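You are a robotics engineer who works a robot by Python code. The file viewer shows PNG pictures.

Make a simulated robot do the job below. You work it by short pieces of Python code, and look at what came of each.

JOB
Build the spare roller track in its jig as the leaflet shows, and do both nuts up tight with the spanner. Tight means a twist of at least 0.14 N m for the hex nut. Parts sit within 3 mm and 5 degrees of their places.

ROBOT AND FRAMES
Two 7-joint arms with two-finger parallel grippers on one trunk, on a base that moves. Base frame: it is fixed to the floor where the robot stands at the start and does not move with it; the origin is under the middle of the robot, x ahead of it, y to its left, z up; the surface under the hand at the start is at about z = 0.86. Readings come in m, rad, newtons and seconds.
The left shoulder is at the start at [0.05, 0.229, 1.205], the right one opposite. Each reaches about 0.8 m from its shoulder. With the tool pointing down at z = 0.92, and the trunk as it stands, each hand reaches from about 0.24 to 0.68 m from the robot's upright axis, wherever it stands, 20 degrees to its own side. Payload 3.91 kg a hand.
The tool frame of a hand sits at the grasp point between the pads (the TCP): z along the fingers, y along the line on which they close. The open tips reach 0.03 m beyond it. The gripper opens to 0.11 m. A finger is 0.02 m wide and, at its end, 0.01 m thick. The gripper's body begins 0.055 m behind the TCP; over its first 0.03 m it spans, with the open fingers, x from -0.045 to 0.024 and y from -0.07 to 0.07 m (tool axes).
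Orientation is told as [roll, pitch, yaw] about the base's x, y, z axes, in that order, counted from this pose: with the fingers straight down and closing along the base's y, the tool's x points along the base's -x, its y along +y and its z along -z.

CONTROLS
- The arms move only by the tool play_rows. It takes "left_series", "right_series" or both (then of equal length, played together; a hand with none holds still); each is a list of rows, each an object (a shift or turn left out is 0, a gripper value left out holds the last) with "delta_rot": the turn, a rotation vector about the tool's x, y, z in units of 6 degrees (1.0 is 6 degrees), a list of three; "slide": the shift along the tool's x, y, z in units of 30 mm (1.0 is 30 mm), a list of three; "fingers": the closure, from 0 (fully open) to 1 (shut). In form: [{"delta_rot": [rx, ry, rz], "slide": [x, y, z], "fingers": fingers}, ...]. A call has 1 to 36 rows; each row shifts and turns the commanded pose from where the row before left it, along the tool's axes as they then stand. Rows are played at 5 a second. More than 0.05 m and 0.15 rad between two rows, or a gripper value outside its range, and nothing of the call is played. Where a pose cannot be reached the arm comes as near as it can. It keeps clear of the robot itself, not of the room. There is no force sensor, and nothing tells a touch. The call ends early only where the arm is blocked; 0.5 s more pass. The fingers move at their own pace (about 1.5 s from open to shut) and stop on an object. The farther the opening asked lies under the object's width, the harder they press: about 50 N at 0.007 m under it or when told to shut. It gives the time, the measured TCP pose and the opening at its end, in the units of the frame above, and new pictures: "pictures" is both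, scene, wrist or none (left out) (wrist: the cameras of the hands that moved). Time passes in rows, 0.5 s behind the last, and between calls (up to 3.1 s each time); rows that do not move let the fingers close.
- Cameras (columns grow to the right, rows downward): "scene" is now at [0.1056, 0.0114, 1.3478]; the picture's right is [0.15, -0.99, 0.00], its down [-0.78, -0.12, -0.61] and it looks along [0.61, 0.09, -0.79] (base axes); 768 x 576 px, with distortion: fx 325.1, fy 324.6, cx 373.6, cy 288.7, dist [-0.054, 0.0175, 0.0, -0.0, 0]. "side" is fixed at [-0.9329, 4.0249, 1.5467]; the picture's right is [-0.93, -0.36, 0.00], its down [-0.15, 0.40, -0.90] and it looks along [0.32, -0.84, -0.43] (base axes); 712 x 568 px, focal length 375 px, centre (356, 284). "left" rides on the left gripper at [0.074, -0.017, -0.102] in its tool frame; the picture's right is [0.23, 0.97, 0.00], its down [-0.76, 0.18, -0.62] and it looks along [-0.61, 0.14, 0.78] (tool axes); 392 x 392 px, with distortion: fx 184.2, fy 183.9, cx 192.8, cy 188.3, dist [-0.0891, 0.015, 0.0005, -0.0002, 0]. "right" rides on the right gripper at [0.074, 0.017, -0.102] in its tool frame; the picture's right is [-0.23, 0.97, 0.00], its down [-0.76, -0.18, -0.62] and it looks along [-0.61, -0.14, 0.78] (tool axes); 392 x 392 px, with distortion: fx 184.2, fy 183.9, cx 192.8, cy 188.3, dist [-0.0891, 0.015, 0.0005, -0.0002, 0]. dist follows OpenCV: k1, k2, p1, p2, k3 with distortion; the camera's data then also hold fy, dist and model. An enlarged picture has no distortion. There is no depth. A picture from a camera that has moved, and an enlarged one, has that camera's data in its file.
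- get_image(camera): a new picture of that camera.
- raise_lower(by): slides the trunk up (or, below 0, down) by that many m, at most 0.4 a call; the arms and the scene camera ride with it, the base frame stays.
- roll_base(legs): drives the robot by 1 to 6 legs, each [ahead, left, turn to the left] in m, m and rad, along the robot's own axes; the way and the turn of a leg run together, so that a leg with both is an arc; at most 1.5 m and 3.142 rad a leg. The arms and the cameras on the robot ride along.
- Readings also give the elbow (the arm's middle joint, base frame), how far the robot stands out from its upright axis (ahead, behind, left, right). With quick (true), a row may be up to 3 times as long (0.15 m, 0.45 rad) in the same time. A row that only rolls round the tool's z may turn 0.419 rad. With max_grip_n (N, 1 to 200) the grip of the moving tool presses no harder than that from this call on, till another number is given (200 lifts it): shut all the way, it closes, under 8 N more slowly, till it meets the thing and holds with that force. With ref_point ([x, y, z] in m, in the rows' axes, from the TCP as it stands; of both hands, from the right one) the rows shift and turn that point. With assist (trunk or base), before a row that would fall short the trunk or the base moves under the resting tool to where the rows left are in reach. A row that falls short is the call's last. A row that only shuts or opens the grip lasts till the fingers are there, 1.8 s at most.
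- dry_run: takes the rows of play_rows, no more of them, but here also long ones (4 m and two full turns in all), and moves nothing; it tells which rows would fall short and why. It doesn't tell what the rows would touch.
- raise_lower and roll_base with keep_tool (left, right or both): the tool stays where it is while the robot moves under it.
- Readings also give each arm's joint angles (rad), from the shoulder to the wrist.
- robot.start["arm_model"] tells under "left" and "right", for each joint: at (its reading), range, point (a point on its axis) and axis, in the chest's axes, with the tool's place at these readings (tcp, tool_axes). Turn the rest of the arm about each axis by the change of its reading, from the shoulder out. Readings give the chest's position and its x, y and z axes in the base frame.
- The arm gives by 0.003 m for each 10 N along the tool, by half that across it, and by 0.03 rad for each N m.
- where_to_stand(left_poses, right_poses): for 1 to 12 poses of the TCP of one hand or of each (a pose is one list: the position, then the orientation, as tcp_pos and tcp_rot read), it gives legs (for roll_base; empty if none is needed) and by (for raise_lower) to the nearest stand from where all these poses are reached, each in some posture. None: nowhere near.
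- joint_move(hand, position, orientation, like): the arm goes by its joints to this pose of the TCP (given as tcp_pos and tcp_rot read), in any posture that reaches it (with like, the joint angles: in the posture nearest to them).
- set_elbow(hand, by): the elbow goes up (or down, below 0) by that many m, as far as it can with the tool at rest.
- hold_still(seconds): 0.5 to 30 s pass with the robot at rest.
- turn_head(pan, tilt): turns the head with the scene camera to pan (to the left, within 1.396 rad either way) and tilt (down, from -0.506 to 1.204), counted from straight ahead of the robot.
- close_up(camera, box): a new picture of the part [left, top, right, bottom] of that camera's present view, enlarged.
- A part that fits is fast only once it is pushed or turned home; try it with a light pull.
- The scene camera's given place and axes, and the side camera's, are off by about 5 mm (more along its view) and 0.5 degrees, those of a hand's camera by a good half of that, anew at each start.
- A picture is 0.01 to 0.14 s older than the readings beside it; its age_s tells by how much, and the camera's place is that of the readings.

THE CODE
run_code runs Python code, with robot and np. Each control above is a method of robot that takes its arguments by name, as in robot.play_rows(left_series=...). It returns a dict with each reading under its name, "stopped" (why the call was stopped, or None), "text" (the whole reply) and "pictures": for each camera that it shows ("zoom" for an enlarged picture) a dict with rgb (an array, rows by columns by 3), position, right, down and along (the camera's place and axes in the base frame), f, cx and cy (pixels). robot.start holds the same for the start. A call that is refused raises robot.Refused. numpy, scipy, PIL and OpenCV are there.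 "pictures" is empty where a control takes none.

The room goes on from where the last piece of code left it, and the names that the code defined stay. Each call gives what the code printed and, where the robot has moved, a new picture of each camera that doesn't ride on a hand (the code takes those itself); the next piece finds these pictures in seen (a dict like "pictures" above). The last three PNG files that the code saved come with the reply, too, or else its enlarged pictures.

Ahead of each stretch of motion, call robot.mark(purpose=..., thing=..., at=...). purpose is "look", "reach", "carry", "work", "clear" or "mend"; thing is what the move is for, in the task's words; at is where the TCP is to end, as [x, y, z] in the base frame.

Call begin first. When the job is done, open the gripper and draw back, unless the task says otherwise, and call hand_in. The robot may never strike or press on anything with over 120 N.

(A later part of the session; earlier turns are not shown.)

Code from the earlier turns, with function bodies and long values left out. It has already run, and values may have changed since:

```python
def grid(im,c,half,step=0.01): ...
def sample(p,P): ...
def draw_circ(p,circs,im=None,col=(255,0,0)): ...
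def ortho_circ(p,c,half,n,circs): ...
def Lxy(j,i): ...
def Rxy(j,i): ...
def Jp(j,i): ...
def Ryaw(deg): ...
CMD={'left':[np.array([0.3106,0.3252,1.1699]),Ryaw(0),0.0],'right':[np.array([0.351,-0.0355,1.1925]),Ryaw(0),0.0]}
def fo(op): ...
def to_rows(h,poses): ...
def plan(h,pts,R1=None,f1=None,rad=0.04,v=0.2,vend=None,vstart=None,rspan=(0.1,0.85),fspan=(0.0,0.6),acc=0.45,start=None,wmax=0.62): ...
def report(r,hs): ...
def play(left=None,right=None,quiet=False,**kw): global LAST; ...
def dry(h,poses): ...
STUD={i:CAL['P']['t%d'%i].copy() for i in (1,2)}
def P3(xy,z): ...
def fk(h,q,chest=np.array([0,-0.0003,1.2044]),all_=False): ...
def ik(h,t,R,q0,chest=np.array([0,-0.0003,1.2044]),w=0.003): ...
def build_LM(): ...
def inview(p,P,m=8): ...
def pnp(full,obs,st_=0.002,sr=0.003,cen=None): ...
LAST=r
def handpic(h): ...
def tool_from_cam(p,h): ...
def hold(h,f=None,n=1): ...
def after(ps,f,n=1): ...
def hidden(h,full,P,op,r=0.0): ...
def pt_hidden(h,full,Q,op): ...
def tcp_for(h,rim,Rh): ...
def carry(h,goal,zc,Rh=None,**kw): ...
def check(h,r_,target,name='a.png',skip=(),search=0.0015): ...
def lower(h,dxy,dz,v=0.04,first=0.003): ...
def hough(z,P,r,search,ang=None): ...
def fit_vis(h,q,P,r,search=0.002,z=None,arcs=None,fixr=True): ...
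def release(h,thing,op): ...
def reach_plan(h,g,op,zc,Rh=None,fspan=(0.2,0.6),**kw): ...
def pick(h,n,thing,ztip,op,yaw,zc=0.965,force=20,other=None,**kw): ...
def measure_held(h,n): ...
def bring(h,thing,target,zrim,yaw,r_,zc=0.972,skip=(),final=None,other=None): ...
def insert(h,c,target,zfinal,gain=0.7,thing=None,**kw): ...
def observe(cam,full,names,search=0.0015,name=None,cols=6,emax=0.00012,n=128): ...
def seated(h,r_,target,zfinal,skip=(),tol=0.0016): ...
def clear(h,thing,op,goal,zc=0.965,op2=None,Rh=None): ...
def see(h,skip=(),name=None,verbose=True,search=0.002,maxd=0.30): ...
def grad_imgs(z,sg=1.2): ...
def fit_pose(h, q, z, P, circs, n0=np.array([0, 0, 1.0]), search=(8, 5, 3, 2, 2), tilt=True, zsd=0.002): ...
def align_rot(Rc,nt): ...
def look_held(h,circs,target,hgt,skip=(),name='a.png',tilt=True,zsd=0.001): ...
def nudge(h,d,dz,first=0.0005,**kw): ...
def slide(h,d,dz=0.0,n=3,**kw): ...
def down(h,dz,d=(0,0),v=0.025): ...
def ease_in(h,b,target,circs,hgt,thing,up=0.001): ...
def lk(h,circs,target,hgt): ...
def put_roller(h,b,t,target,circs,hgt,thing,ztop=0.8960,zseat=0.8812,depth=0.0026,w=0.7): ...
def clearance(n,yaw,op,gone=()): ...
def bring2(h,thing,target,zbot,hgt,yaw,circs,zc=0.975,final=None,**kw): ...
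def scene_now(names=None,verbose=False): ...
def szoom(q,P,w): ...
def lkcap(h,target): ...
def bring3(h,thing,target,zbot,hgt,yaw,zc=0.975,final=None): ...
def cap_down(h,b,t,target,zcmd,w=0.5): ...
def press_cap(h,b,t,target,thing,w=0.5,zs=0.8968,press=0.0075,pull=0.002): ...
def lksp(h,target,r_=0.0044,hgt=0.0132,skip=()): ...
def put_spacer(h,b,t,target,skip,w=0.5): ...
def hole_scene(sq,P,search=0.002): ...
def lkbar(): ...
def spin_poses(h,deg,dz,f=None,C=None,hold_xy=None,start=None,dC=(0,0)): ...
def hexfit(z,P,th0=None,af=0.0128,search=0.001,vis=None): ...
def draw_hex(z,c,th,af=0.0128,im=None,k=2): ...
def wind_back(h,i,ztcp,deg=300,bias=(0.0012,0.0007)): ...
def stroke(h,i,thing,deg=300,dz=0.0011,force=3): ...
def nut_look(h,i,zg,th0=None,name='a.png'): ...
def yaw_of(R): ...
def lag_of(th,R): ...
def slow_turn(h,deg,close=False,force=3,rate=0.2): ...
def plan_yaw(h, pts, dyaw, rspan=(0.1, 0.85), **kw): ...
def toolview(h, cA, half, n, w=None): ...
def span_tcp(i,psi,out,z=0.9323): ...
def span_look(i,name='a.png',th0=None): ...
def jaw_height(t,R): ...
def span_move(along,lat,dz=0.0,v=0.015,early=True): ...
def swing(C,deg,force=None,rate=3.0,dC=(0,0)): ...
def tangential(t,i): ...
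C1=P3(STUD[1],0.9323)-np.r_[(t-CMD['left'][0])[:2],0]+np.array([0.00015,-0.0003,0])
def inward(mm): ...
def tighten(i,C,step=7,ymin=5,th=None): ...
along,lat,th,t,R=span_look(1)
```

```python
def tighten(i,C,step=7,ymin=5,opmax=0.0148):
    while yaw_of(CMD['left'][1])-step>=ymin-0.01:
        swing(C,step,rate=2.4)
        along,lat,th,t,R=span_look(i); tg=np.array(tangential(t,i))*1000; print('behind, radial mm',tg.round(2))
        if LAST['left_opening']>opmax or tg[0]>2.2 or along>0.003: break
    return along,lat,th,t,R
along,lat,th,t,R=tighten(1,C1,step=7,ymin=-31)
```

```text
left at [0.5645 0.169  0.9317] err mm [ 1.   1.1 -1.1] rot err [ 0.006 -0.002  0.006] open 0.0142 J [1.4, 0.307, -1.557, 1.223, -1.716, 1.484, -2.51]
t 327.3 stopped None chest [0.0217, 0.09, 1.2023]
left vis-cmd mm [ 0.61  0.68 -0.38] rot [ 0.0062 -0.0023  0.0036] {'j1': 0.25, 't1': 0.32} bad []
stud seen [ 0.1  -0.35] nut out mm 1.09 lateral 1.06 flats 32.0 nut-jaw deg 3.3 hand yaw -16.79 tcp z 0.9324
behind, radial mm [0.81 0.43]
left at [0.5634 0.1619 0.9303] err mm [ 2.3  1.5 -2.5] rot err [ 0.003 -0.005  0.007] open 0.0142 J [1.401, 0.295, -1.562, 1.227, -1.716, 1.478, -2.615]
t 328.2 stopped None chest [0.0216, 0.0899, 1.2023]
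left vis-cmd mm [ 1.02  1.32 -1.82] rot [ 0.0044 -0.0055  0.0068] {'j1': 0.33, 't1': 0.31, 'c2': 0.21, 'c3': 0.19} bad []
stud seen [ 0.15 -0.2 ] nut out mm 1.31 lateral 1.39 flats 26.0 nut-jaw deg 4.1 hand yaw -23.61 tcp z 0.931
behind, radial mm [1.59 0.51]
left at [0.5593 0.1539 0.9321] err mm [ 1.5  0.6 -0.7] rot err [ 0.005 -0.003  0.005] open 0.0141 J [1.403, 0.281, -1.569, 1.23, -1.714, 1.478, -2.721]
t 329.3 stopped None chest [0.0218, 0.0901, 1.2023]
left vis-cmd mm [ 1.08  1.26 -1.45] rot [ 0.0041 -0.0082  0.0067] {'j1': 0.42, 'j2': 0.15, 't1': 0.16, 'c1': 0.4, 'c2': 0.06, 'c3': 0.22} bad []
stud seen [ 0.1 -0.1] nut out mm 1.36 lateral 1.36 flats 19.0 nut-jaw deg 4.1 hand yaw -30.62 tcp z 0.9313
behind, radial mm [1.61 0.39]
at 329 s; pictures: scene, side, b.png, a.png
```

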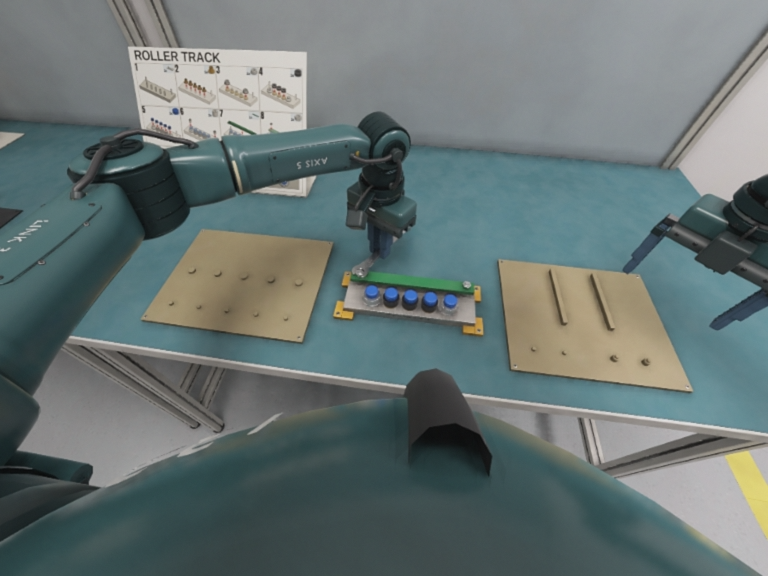

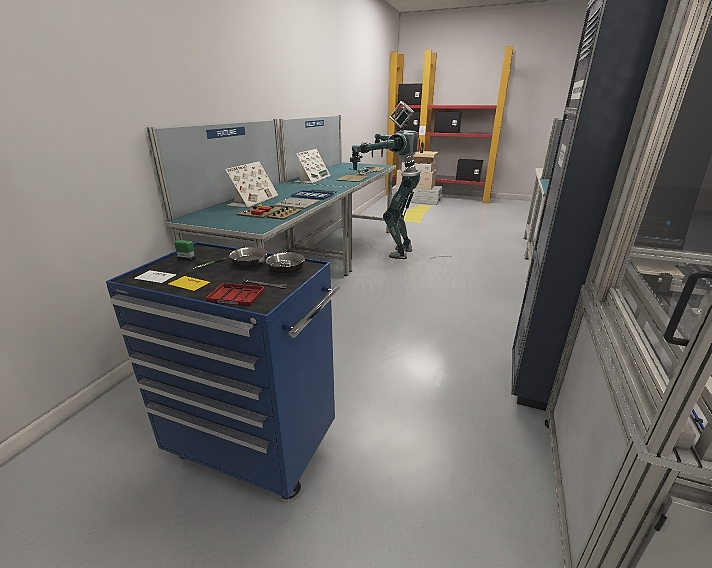

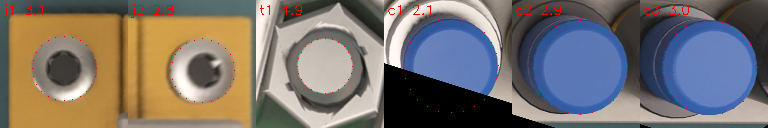

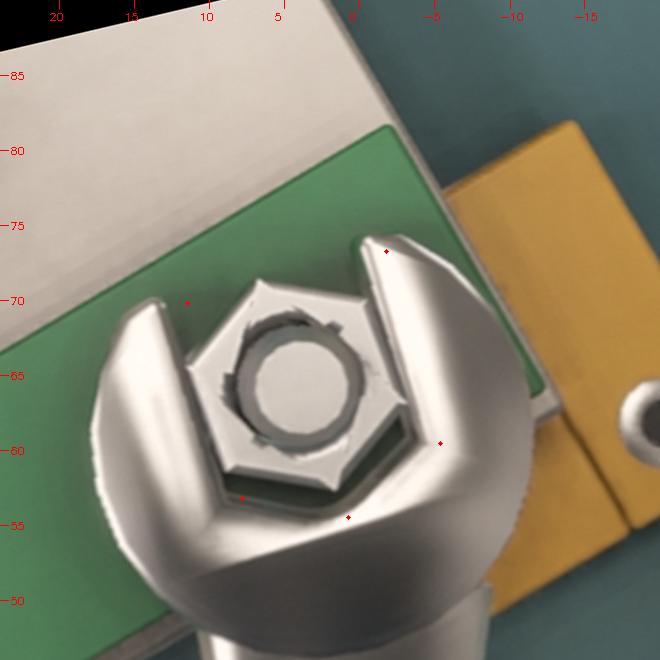

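```python
swing(C1,6,force=1.5,rate=1.2)
along,lat,th,t,R=span_look(1); print('behind, radial mm',(np.array(tangential(t,1))*1000).round(2))
print(LAST['text'])
```

```text
left at [0.5555 0.1489 0.9317] err mm [ 1.2  1.3 -1.1] rot err [0.006 0.001 0.005] open 0.0141 J [1.405, 0.271, -1.573, 1.234, -1.71, 1.478, -2.812]
t 330.6 stopped None chest [0.0218, 0.09, 1.2022]
left vis-cmd mm [ 1.54  1.34 -1.71] rot [ 0.0034 -0.0043  0.0061] {'j1': 0.45, 'j2': 0.16, 't1': 0.18, 'c1': 0.29, 'c2': 0.06, 'c3': 0.15, 'c4': 0.17} bad []
stud seen [ 0.05 -0.1 ] nut out mm 1.58 lateral 1.68 flats 14.0 nut-jaw deg 5.2 hand yaw -36.65 tcp z 0.9311
behind, radial mm [1.96 0.57]
t: 330.6
left_tcp_pos: [0.5555, 0.1489, 0.9317]
left_tcp_rot: [0.004, 0.004, -0.641]
left_opening: 0.0141
left_joint angles: [1.405, 0.271, -1.573, 1.234, -1.71, 1.478, -2.812]
left_elbow: [0.3717, 0.381, 1.1548]
right_tcp_pos: [0.451, -0.2699, 1.0197]
right_tcp_rot: [0.001, -0.004, 2.357]
right_opening: 0.1096
right_joint angles: [1.262, 1.206, -1.171, 1.834, -1.646, 1.707, 1.386]
right_elbow: [0.1958, -0.4216, 1.1739]
left joints allow a turn about the tool's z of: [0.175, -5.934]
trunk travel left (down, up): [-0.425, 0.078]
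robot x, y, heading: [0.0232, 0.0881, -0.005]
stands out: [0.588, 0.295, 0.355, 0.578]
chest position: [0.0218, 0.09, 1.2022]
chest axes: [[1.0, 0.0001, -0.0001], [-0.0001, 1.0, -0.0003], [0.0001, 0.0003, 1.0]]
head pan, tilt: [0.148, 0.909]
at 331 s; pictures: scene, side, b.png, a.png
```

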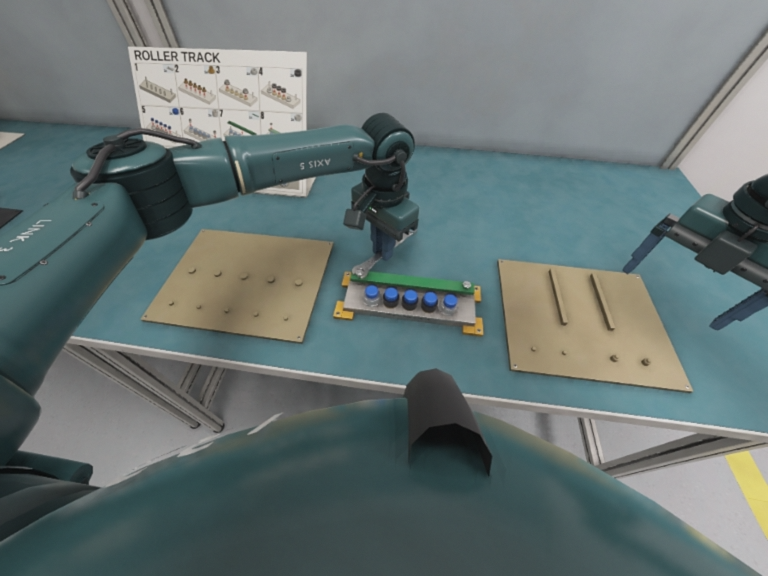

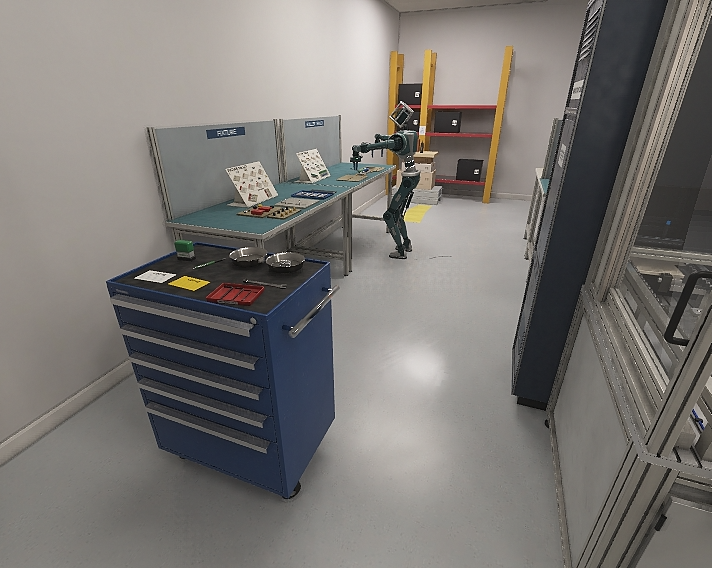

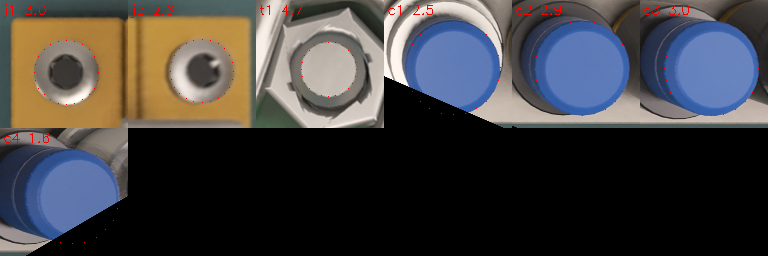

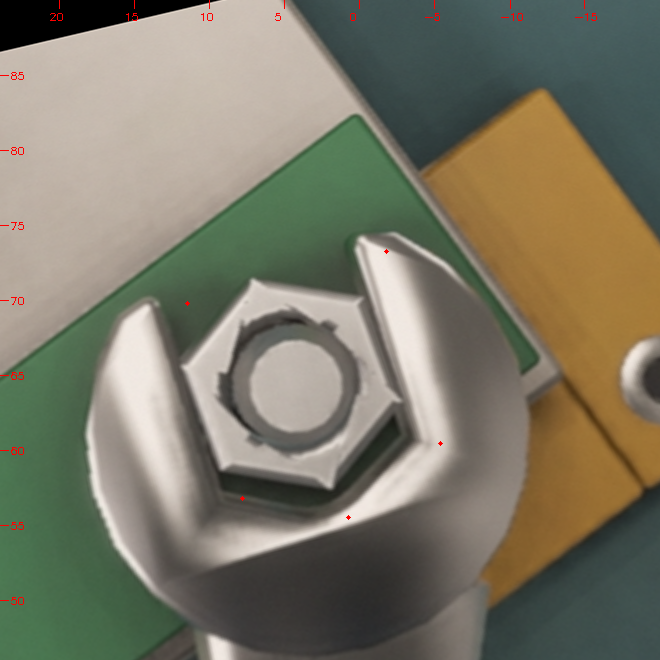

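```python
robot.mark(purpose='work',thing='take a fresh bite on the left hex nut with the spanner',at=span_tcp(1,88.5,0).round(4).tolist())
swing(C1,-5,force=20,rate=2.5)
along,lat,th,t,R=span_look(1); print('behind, radial mm',(np.array(tangential(t,1))*1000).round(2))
```

```text
left at [0.5589 0.1524 0.9313] err mm [ 1.6  0.1 -1.5] rot err [-0.002 -0.002 -0.   ] open 0.0133 J [1.401, 0.279, -1.567, 1.23, -1.71, 1.473, -2.744]
t 331.6 stopped None chest [0.0218, 0.0898, 1.2023]
left vis-cmd mm [ 1.   -0.13 -1.73] rot [-0.0039 -0.0032  0.0003] {'j2': 0.13, 't1': 0.12, 'c1': 0.19, 'c2': 0.12, 'c3': 0.28} bad ['j1']
stud seen [0.  0.1] nut out mm 1.82 lateral 0.03 flats 15.0 nut-jaw deg 1.5 hand yaw -31.98 tcp z 0.9311
behind, radial mm [0.38 0.94]
at 332 s; pictures: scene, side, b.png, a.png
```

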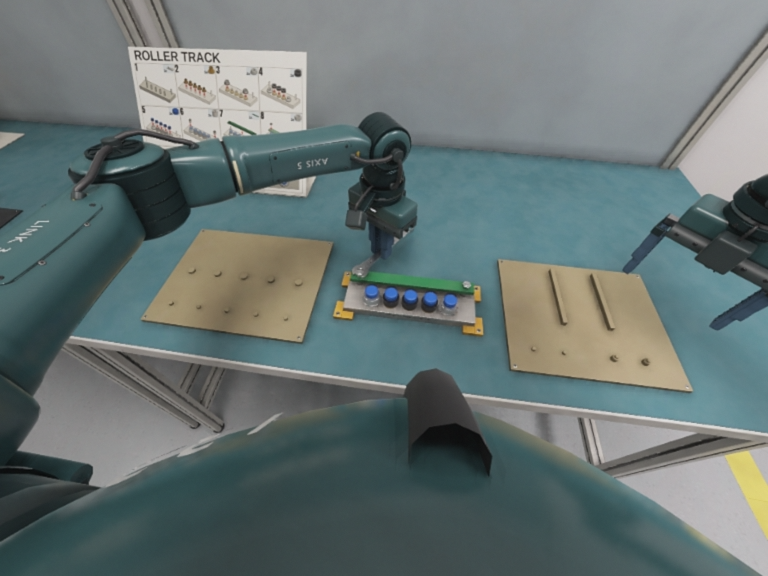

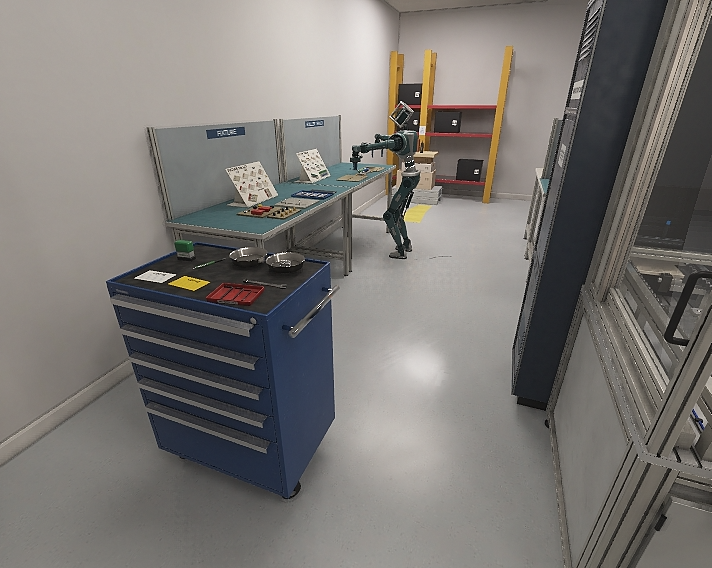

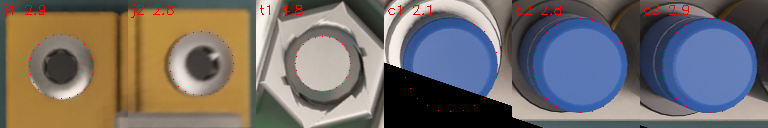

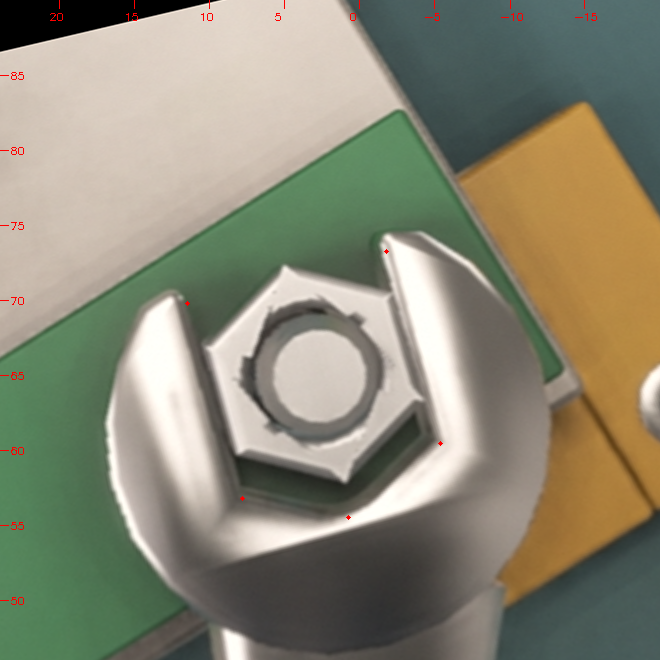

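```python
import inspect
print(CMD['left'], yaw_of(CMD['left'][1]))
print(C1, STUD)
```

```text
[array([0.55728286, 0.15232239, 0.9328    ]), array([[-0.8480481 ,  0.52991926,  0.        ],
       [ 0.52991926,  0.8480481 ,  0.        ],
       [ 0.        ,  0.        , -1.        ]]), np.float64(1.0)] -31.99999999999999
[0.5013854  0.18357638 0.9323    ] {1: array([0.50149412, 0.18391921, 0.90884907]), 2: array([ 0.50160361, -0.00646783,  0.90884789])}
at 332 s; pictures: none, as the robot has not moved
```

```python
t0,R0_,f=CMD['left']
goal=span_tcp(1,89,0.0195,0.9328); print(goal)
robot.mark(purpose='work',thing='take a fresh bite on the left hex nut with the spanner',at=[float(x) for x in goal])
span_move(-0.018,0,0.001,v=0.03,early=False)
print(span_look(1)[:3])
```

```text
[0.49508857 0.26603259 0.9328    ]
left at [0.5768 0.1486 0.9311] err mm [ 2.3  1.4 -2.7] rot err [-0.002 -0.001 -0.001] open 0.0133 J [1.407, 0.223, -1.562, 1.11, -1.7, 1.473, -2.808]
t 332.7 stopped None chest [0.0218, 0.0897, 1.2023]
left vis-cmd mm [ 1.9   0.59 -2.24] rot [-0.0035 -0.0032  0.0012] {'j1': 0.35, 'j2': 0.15, 't1': 0.36, 'c3': 0.24} bad []
stud seen [ 0.25 -0.1 ] nut out mm 20.17 lateral 1.02 flats 13.0 nut-jaw deg -0.6 hand yaw -31.93 tcp z 0.9316
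(np.float64(0.02017277424341971), np.float64(0.0010226413376736446), np.float64(13.0))
at 333 s; pictures: scene, side, b.png, a.png
```

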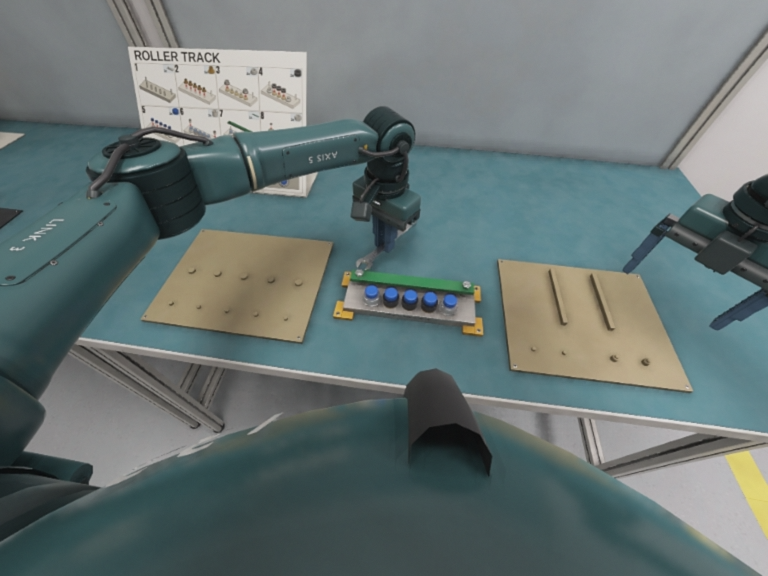

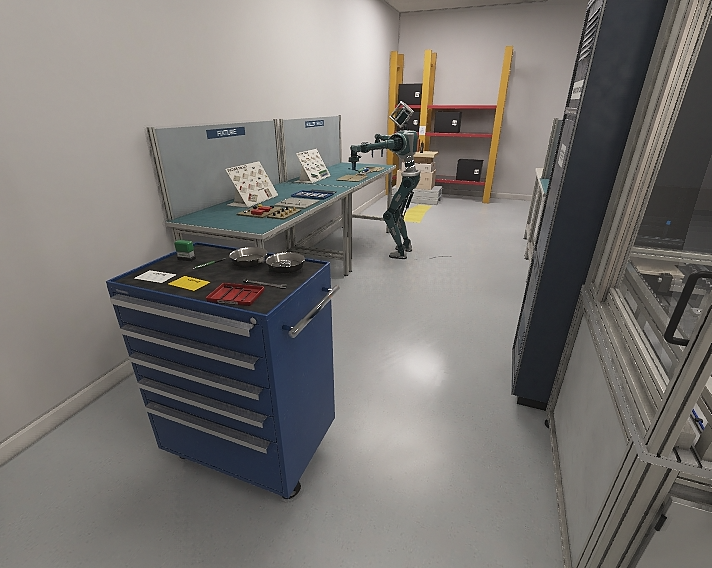

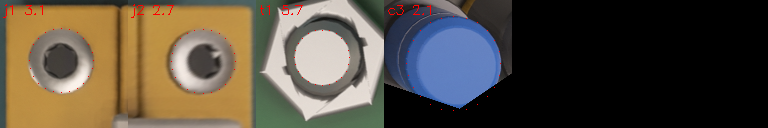

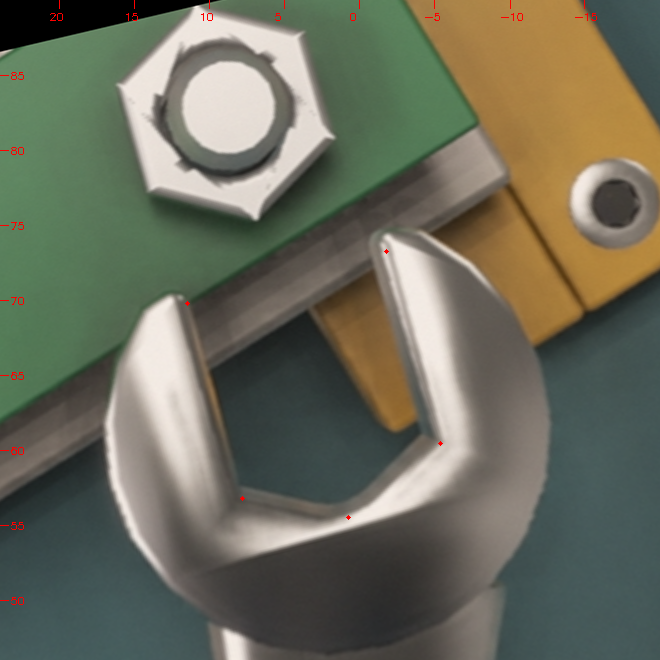

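```python
t0,R0_,f=CMD['left']; psi0=yaw_of(R0_); psi1=87.5
e0=t0-span_tcp(1,psi0,0.0198,0.9338); print(e0*1000)
n=19; ps=[]
s_=np.linspace(0,1,n+1)[1:]
# trapezoid speed profile
vv=np.minimum(1,np.minimum((np.arange(n)+0.7)/3,(n-np.arange(n)-0.3)/3)); u_=np.cumsum(vv)/vv.sum()
for u in u_:
    psi=psi0+(psi1-psi0)*u
    out=0.0198-0.003*max(0,(u-0.6)/0.4)
    z=0.9338-0.001*max(0,(u-0.8)/0.2)
    ps.append((span_tcp(1,psi,out,z)+e0*(1-u),Ryaw(psi),f))
print(np.diff(np.r_[0,u_]).max()*(psi1-psi0))
d=robot.dry_run(left_series=to_rows('left',ps)); print(d['text'][:400])
```

```text
[-0.94407653  0.56572842  0.        ]
7.286585365853664
every row is in reach
at 333 s; pictures: scene, side
```

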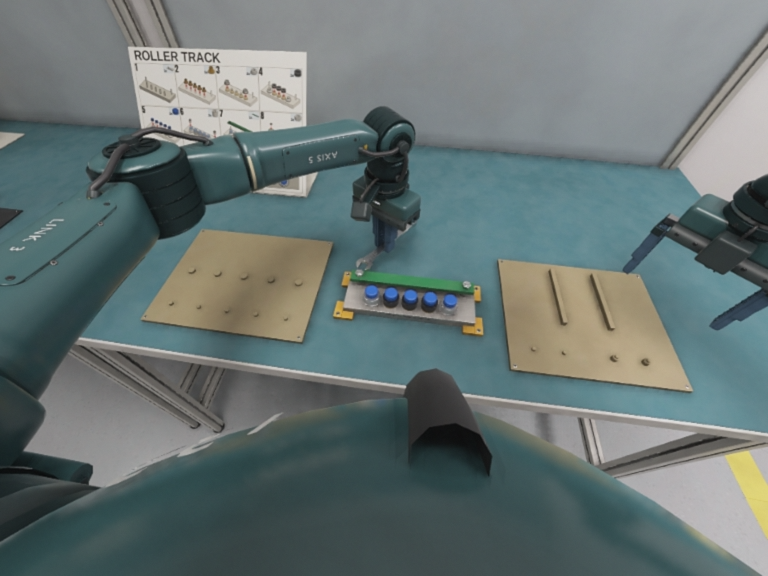

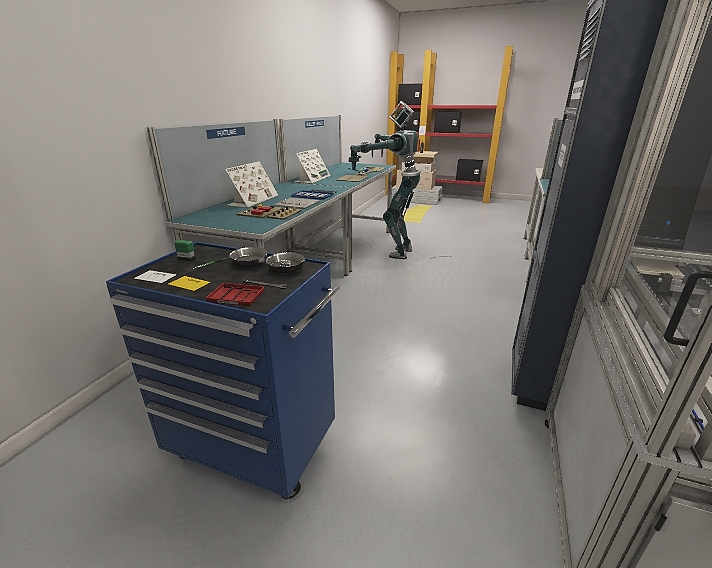

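```python
play(left=ps)
print(span_look(1)[:3])
```

```text
left at [0.499  0.2643 0.9312] err mm [ 1.1  0.8 -1.6] rot err [-0.002  0.     0.002] open 0.0133 J [1.325, 0.691, -1.503, 1.665, -1.765, 1.501, -0.637]
t 336.9 stopped None chest [0.0199, 0.0886, 1.2061]
left vis-cmd mm [ 0.81  0.63 -2.27] rot [-0.0018  0.0014  0.0013] {'j1': 0.12, 'j4': 0.2, 't1': 0.37} bad []
stud seen [ 0.25 -0.25] nut out mm 17.31 lateral -0.66 flats 13.0 nut-jaw deg -0.1 hand yaw 87.57 tcp z 0.9305
(np.float64(0.01730828565316813), np.float64(-0.0006621180364795027), np.float64(13.0))
at 337 s; pictures: scene, side, b.png, a.png
```

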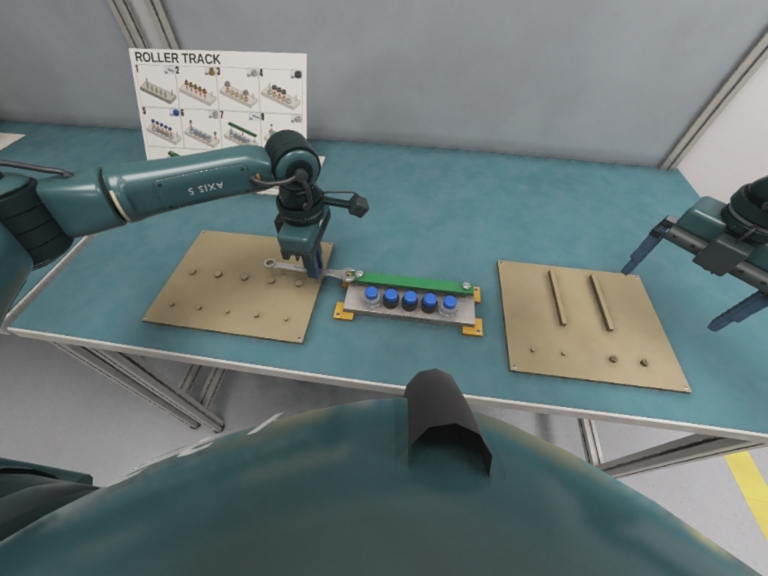

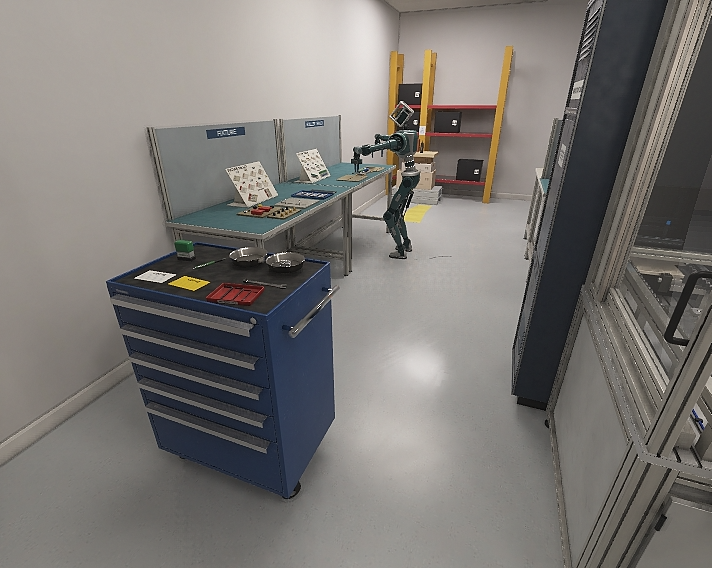

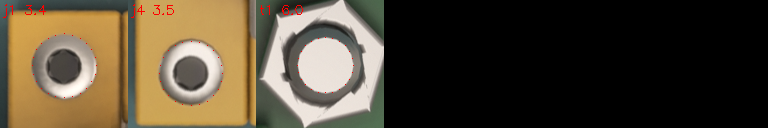

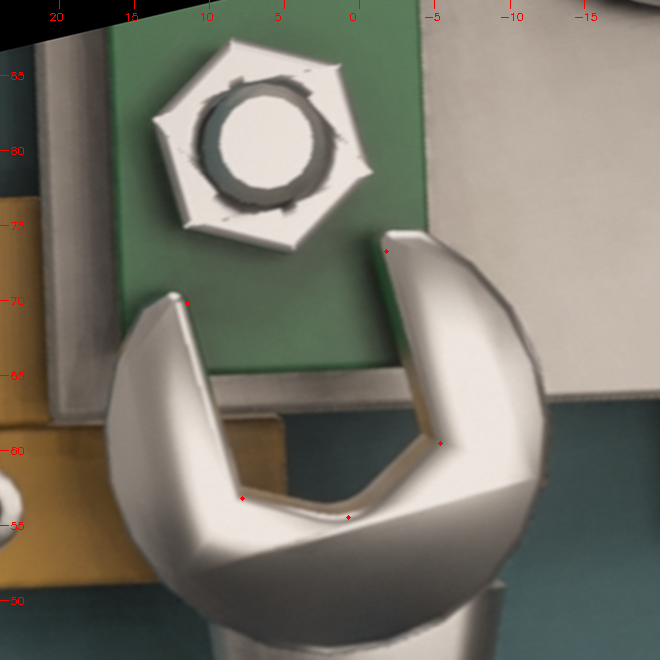

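```python
robot.mark(purpose='work',thing='slide the spanner onto the left hex nut',at=[float(x) for x in span_tcp(1,87.5,0.001,0.933)])
span_move(0.004,-0.0008,0.0003,v=0.015)
print(span_look(1)[:3])
```

```text
left at [0.4988 0.2598 0.9323] err mm [ 0.8  0.3 -0.8] rot err [-0.002  0.     0.001] open 0.0133 J [1.326, 0.679, -1.501, 1.663, -1.765, 1.504, -0.63]
t 337.7 stopped None chest [0.0199, 0.0886, 1.2061]
left vis-cmd mm [ 0.7   0.01 -1.81] rot [-0.0026  0.0012  0.0006] {'j1': 0.17, 'j4': 0.19, 't1': 0.35} bad []
stud seen [ 0.25 -0.2 ] nut out mm 12.67 lateral 0.46 flats 12.0 nut-jaw deg -1.0 hand yaw 87.53 tcp z 0.9313
(np.float64(0.012668575030697245), np.float64(0.0004612493321285347), np.float64(12.0))
at 338 s; pictures: scene, side, b.png, a.png
```

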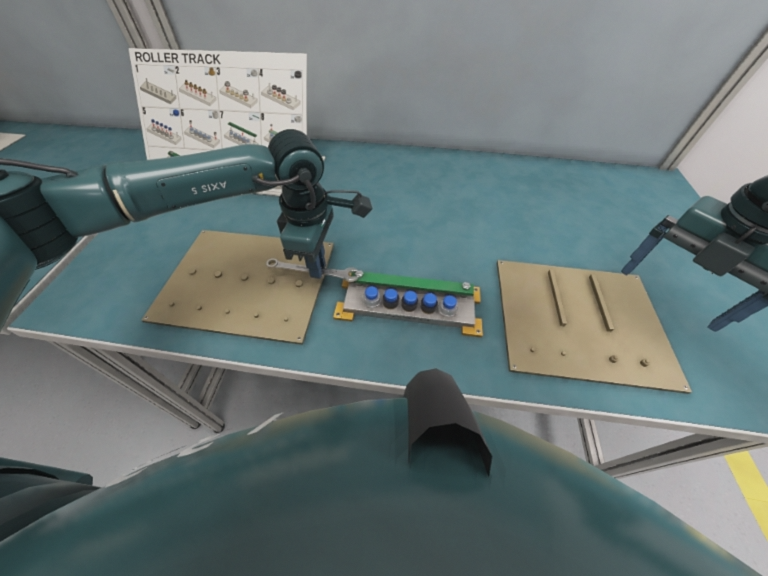

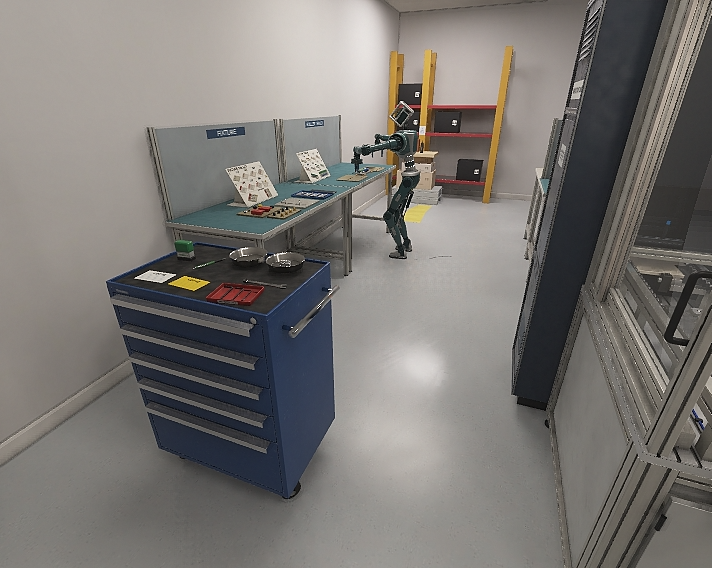

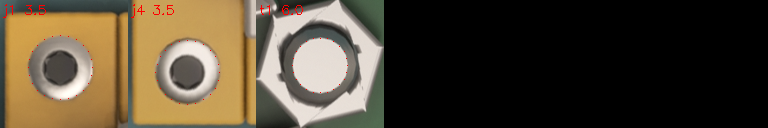

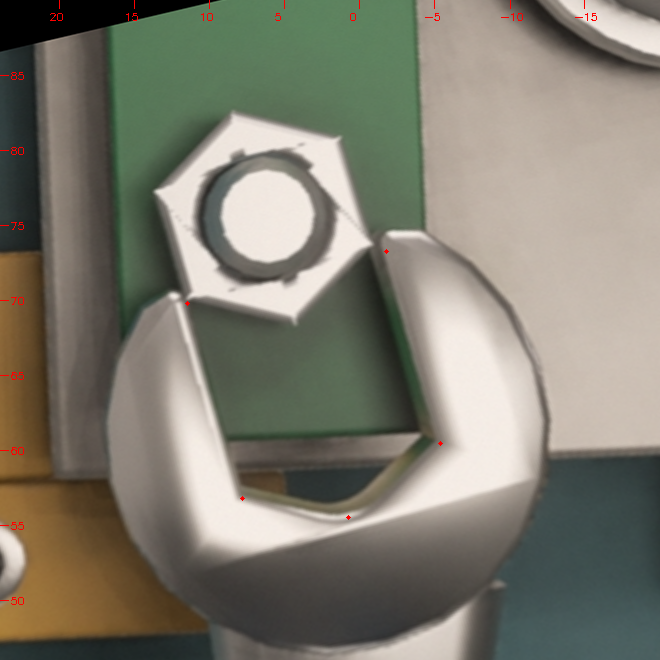

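```python
span_move(0.0117,0.00025,0.0,v=0.015)
along,lat,th,t,R=span_look(1)
print(np.array(tangential(t,1))*1000)
```

```text
left at [0.5008 0.2492 0.9324] err mm [-0.   1.1 -0.7] rot err [-0.002  0.     0.001] open 0.0133 J [1.326, 0.646, -1.503, 1.642, -1.768, 1.506, -0.616]
t 339.3 stopped None chest [0.0199, 0.0887, 1.2061]
left vis-cmd mm [ 0.39  0.66 -2.66] rot [-0.0022  0.0019  0.0013] {'j1': 0.28, 'j4': 0.32, 't1': 0.23, 'c1': 0.19} bad []
stud seen [ 0.2 -0.2] nut out mm 1.66 lateral 0.29 flats 13.0 nut-jaw deg -0.1 hand yaw 87.58 tcp z 0.9304
[-0.39663142  0.66069457]
at 339 s; pictures: scene, side, b.png, a.png
```

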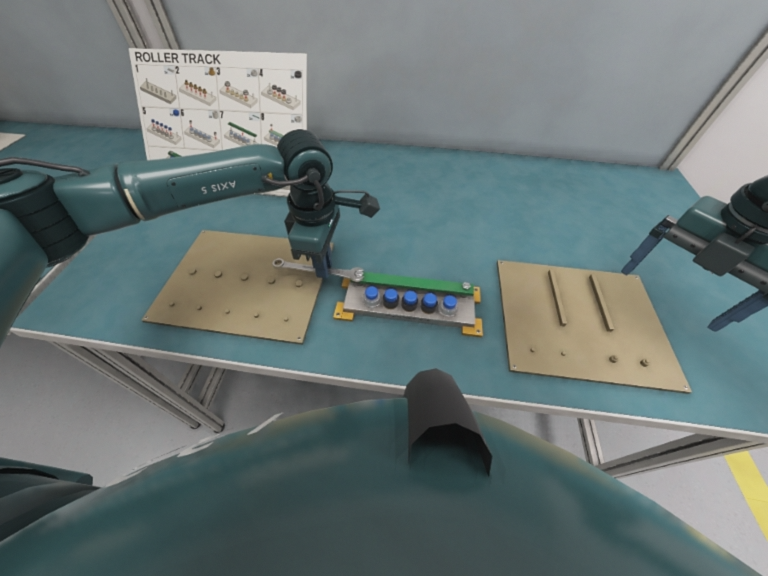

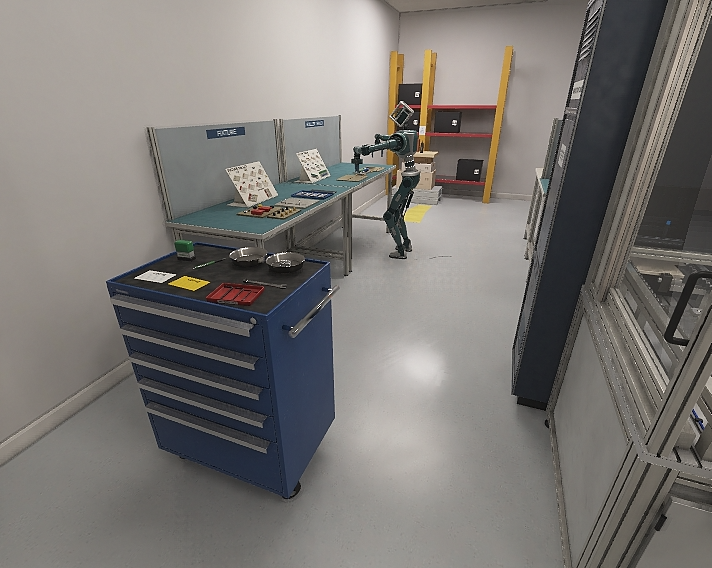

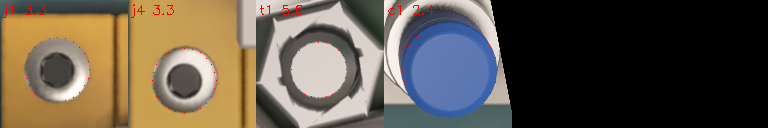

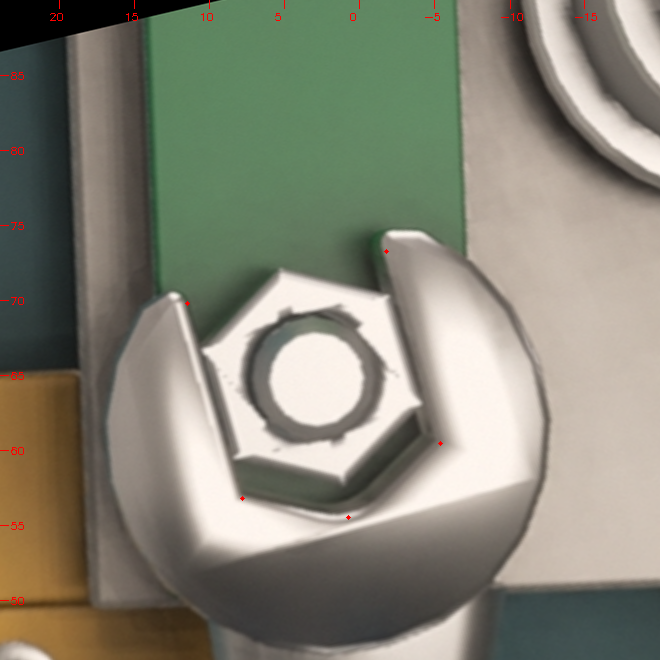

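```python
C1=P3(STUD[1][:2]-np.array([0.0003,0.0005]),0.9323)
robot.mark(purpose='work',thing='tighten the left hex nut with the spanner',at=[float(x) for x in span_tcp(1,60,0.001,0.931)])
d=inward(0.0006)
swing(C1,10,force=3,rate=2.5,dC=d); C1[:2]+=d
along,lat,th,t,R=span_look(1)
print(np.array(tangential(t,1))*1000)
```

```text
left at [0.5113 0.2465 0.9311] err mm [-0.9 -0.1 -2. ] rot err [0.006 0.007 0.004] open 0.0139 J [1.337, 0.618, -1.51, 1.588, -1.759, 1.508, -0.812]
t 340.4 stopped None chest [0.0194, 0.0886, 1.2061]
left vis-cmd mm [-1.03  0.41 -2.17] rot [0.0037 0.0039 0.0054] {'j1': 0.08, 'j4': 0.22, 't1': 0.41, 'c1': 0.04} bad []
stud seen [ 0.2 -0.3] nut out mm 1.08 lateral 1.46 flats 8.0 nut-jaw deg 4.7 hand yaw 77.81 tcp z 0.9309
[1.08279809 0.24703165]
at 340 s; pictures: scene, side, b.png, a.png
```

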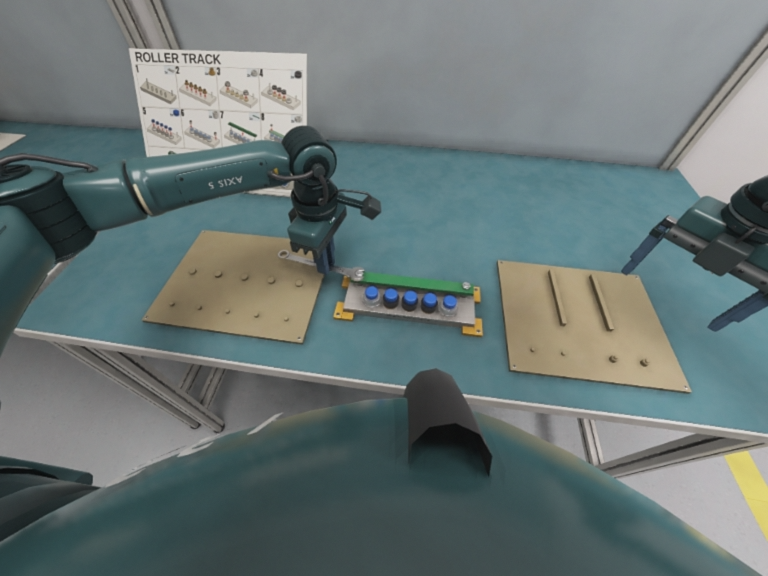

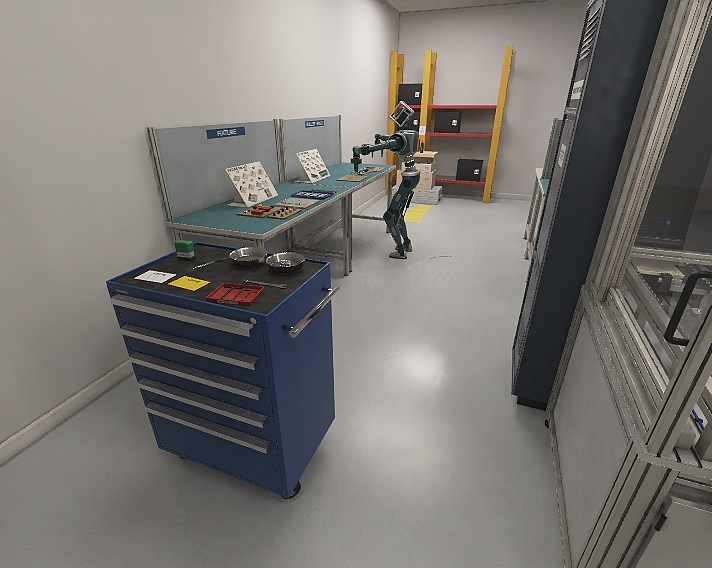

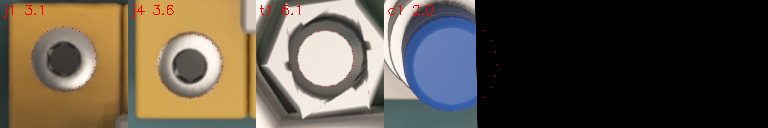

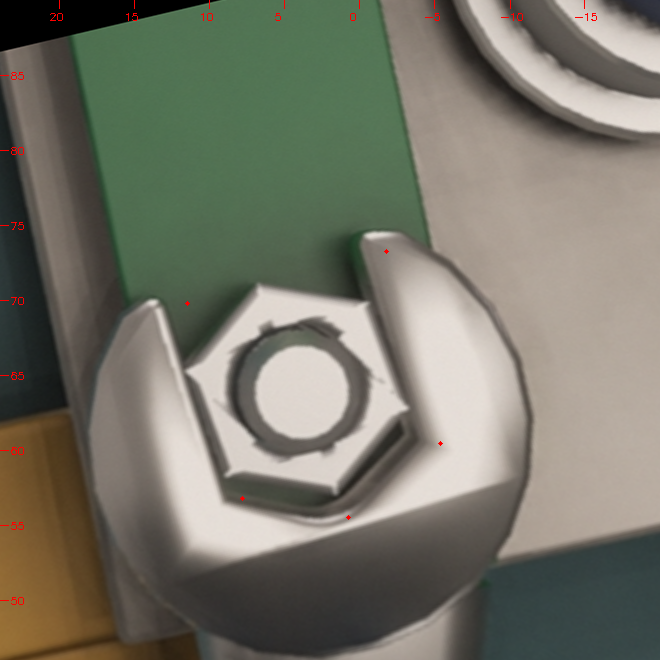

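```python
def tighten2(i,C,step=10,ymin=5,opmax=0.0148,lagmax=2.6):
    while yaw_of(CMD['left'][1])-step>=ymin-0.01:
        swing(C,step,rate=2.5)
        along,lat,th,t,R=span_look(i); tg=np.array(tangential(t,i))*1000; print('behind, radial mm',tg.round(2))
        if LAST['left_opening']>opmax or tg[0]>lagmax or along>0.003 or abs(lat)>0.003: break
    return along,lat,th,t,R
along,lat,th,t,R=tighten2(1,C1,10,ymin=45)
```

```text
left at [0.5221 0.2453 0.9308] err mm [-1.   1.6 -2.3] rot err [0.002 0.003 0.005] open 0.0139 J [1.347, 0.59, -1.517, 1.536, -1.752, 1.501, -1.009]
t 341.5 stopped None chest [0.0195, 0.0887, 1.2061]
left vis-cmd mm [-1.1   0.88 -2.66] rot [0.0041 0.0037 0.0086] {'j1': 0.18, 'j4': 0.1, 't1': 0.34} bad []
stud seen [ 0.35 -0.2 ] nut out mm 1.12 lateral 1.46 flats 58.0 nut-jaw deg 4.5 hand yaw 67.99 tcp z 0.9304
behind, radial mm [1.33 0.48]
left at [0.5329 0.2389 0.9333] err mm [-0.5 -0.1  0.2] rot err [0.003 0.011 0.004] open 0.014 J [1.358, 0.557, -1.522, 1.475, -1.738, 1.499, -1.215]
t 342.7 stopped None chest [0.0195, 0.0887, 1.2061]
left vis-cmd mm [-0.87  1.17 -2.15] rot [0.001  0.0097 0.0023] {'j1': 0.04, 'j4': 0.31, 't1': 0.3} bad []
stud seen [ 0.25 -0.25] nut out mm 1.22 lateral 1.71 flats 48.0 nut-jaw deg 4.9 hand yaw 57.63 tcp z 0.931
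behind, radial mm [1.33 0.61]
left at [0.5405 0.2355 0.931 ] err mm [-2.2  2.9 -2.1] rot err [0.005 0.006 0.008] open 0.0143 J [1.365, 0.524, -1.529, 1.429, -1.737, 1.494, -1.398]
t 343.8 stopped None chest [0.0196, 0.0888, 1.2061]
left vis-cmd mm [-1.97  2.29 -2.85] rot [0.0055 0.0069 0.0079] {'j4': 0.2, 't1': 0.12} bad ['j1']
stud seen [ 0.1 -0.1] nut out mm 1.45 lateral 2.59 flats 39.0 nut-jaw deg 5.5 hand yaw 47.95 tcp z 0.9302
behind, radial mm [2.96 0.62]
at 344 s; pictures: scene, side, b.png, a.png
```

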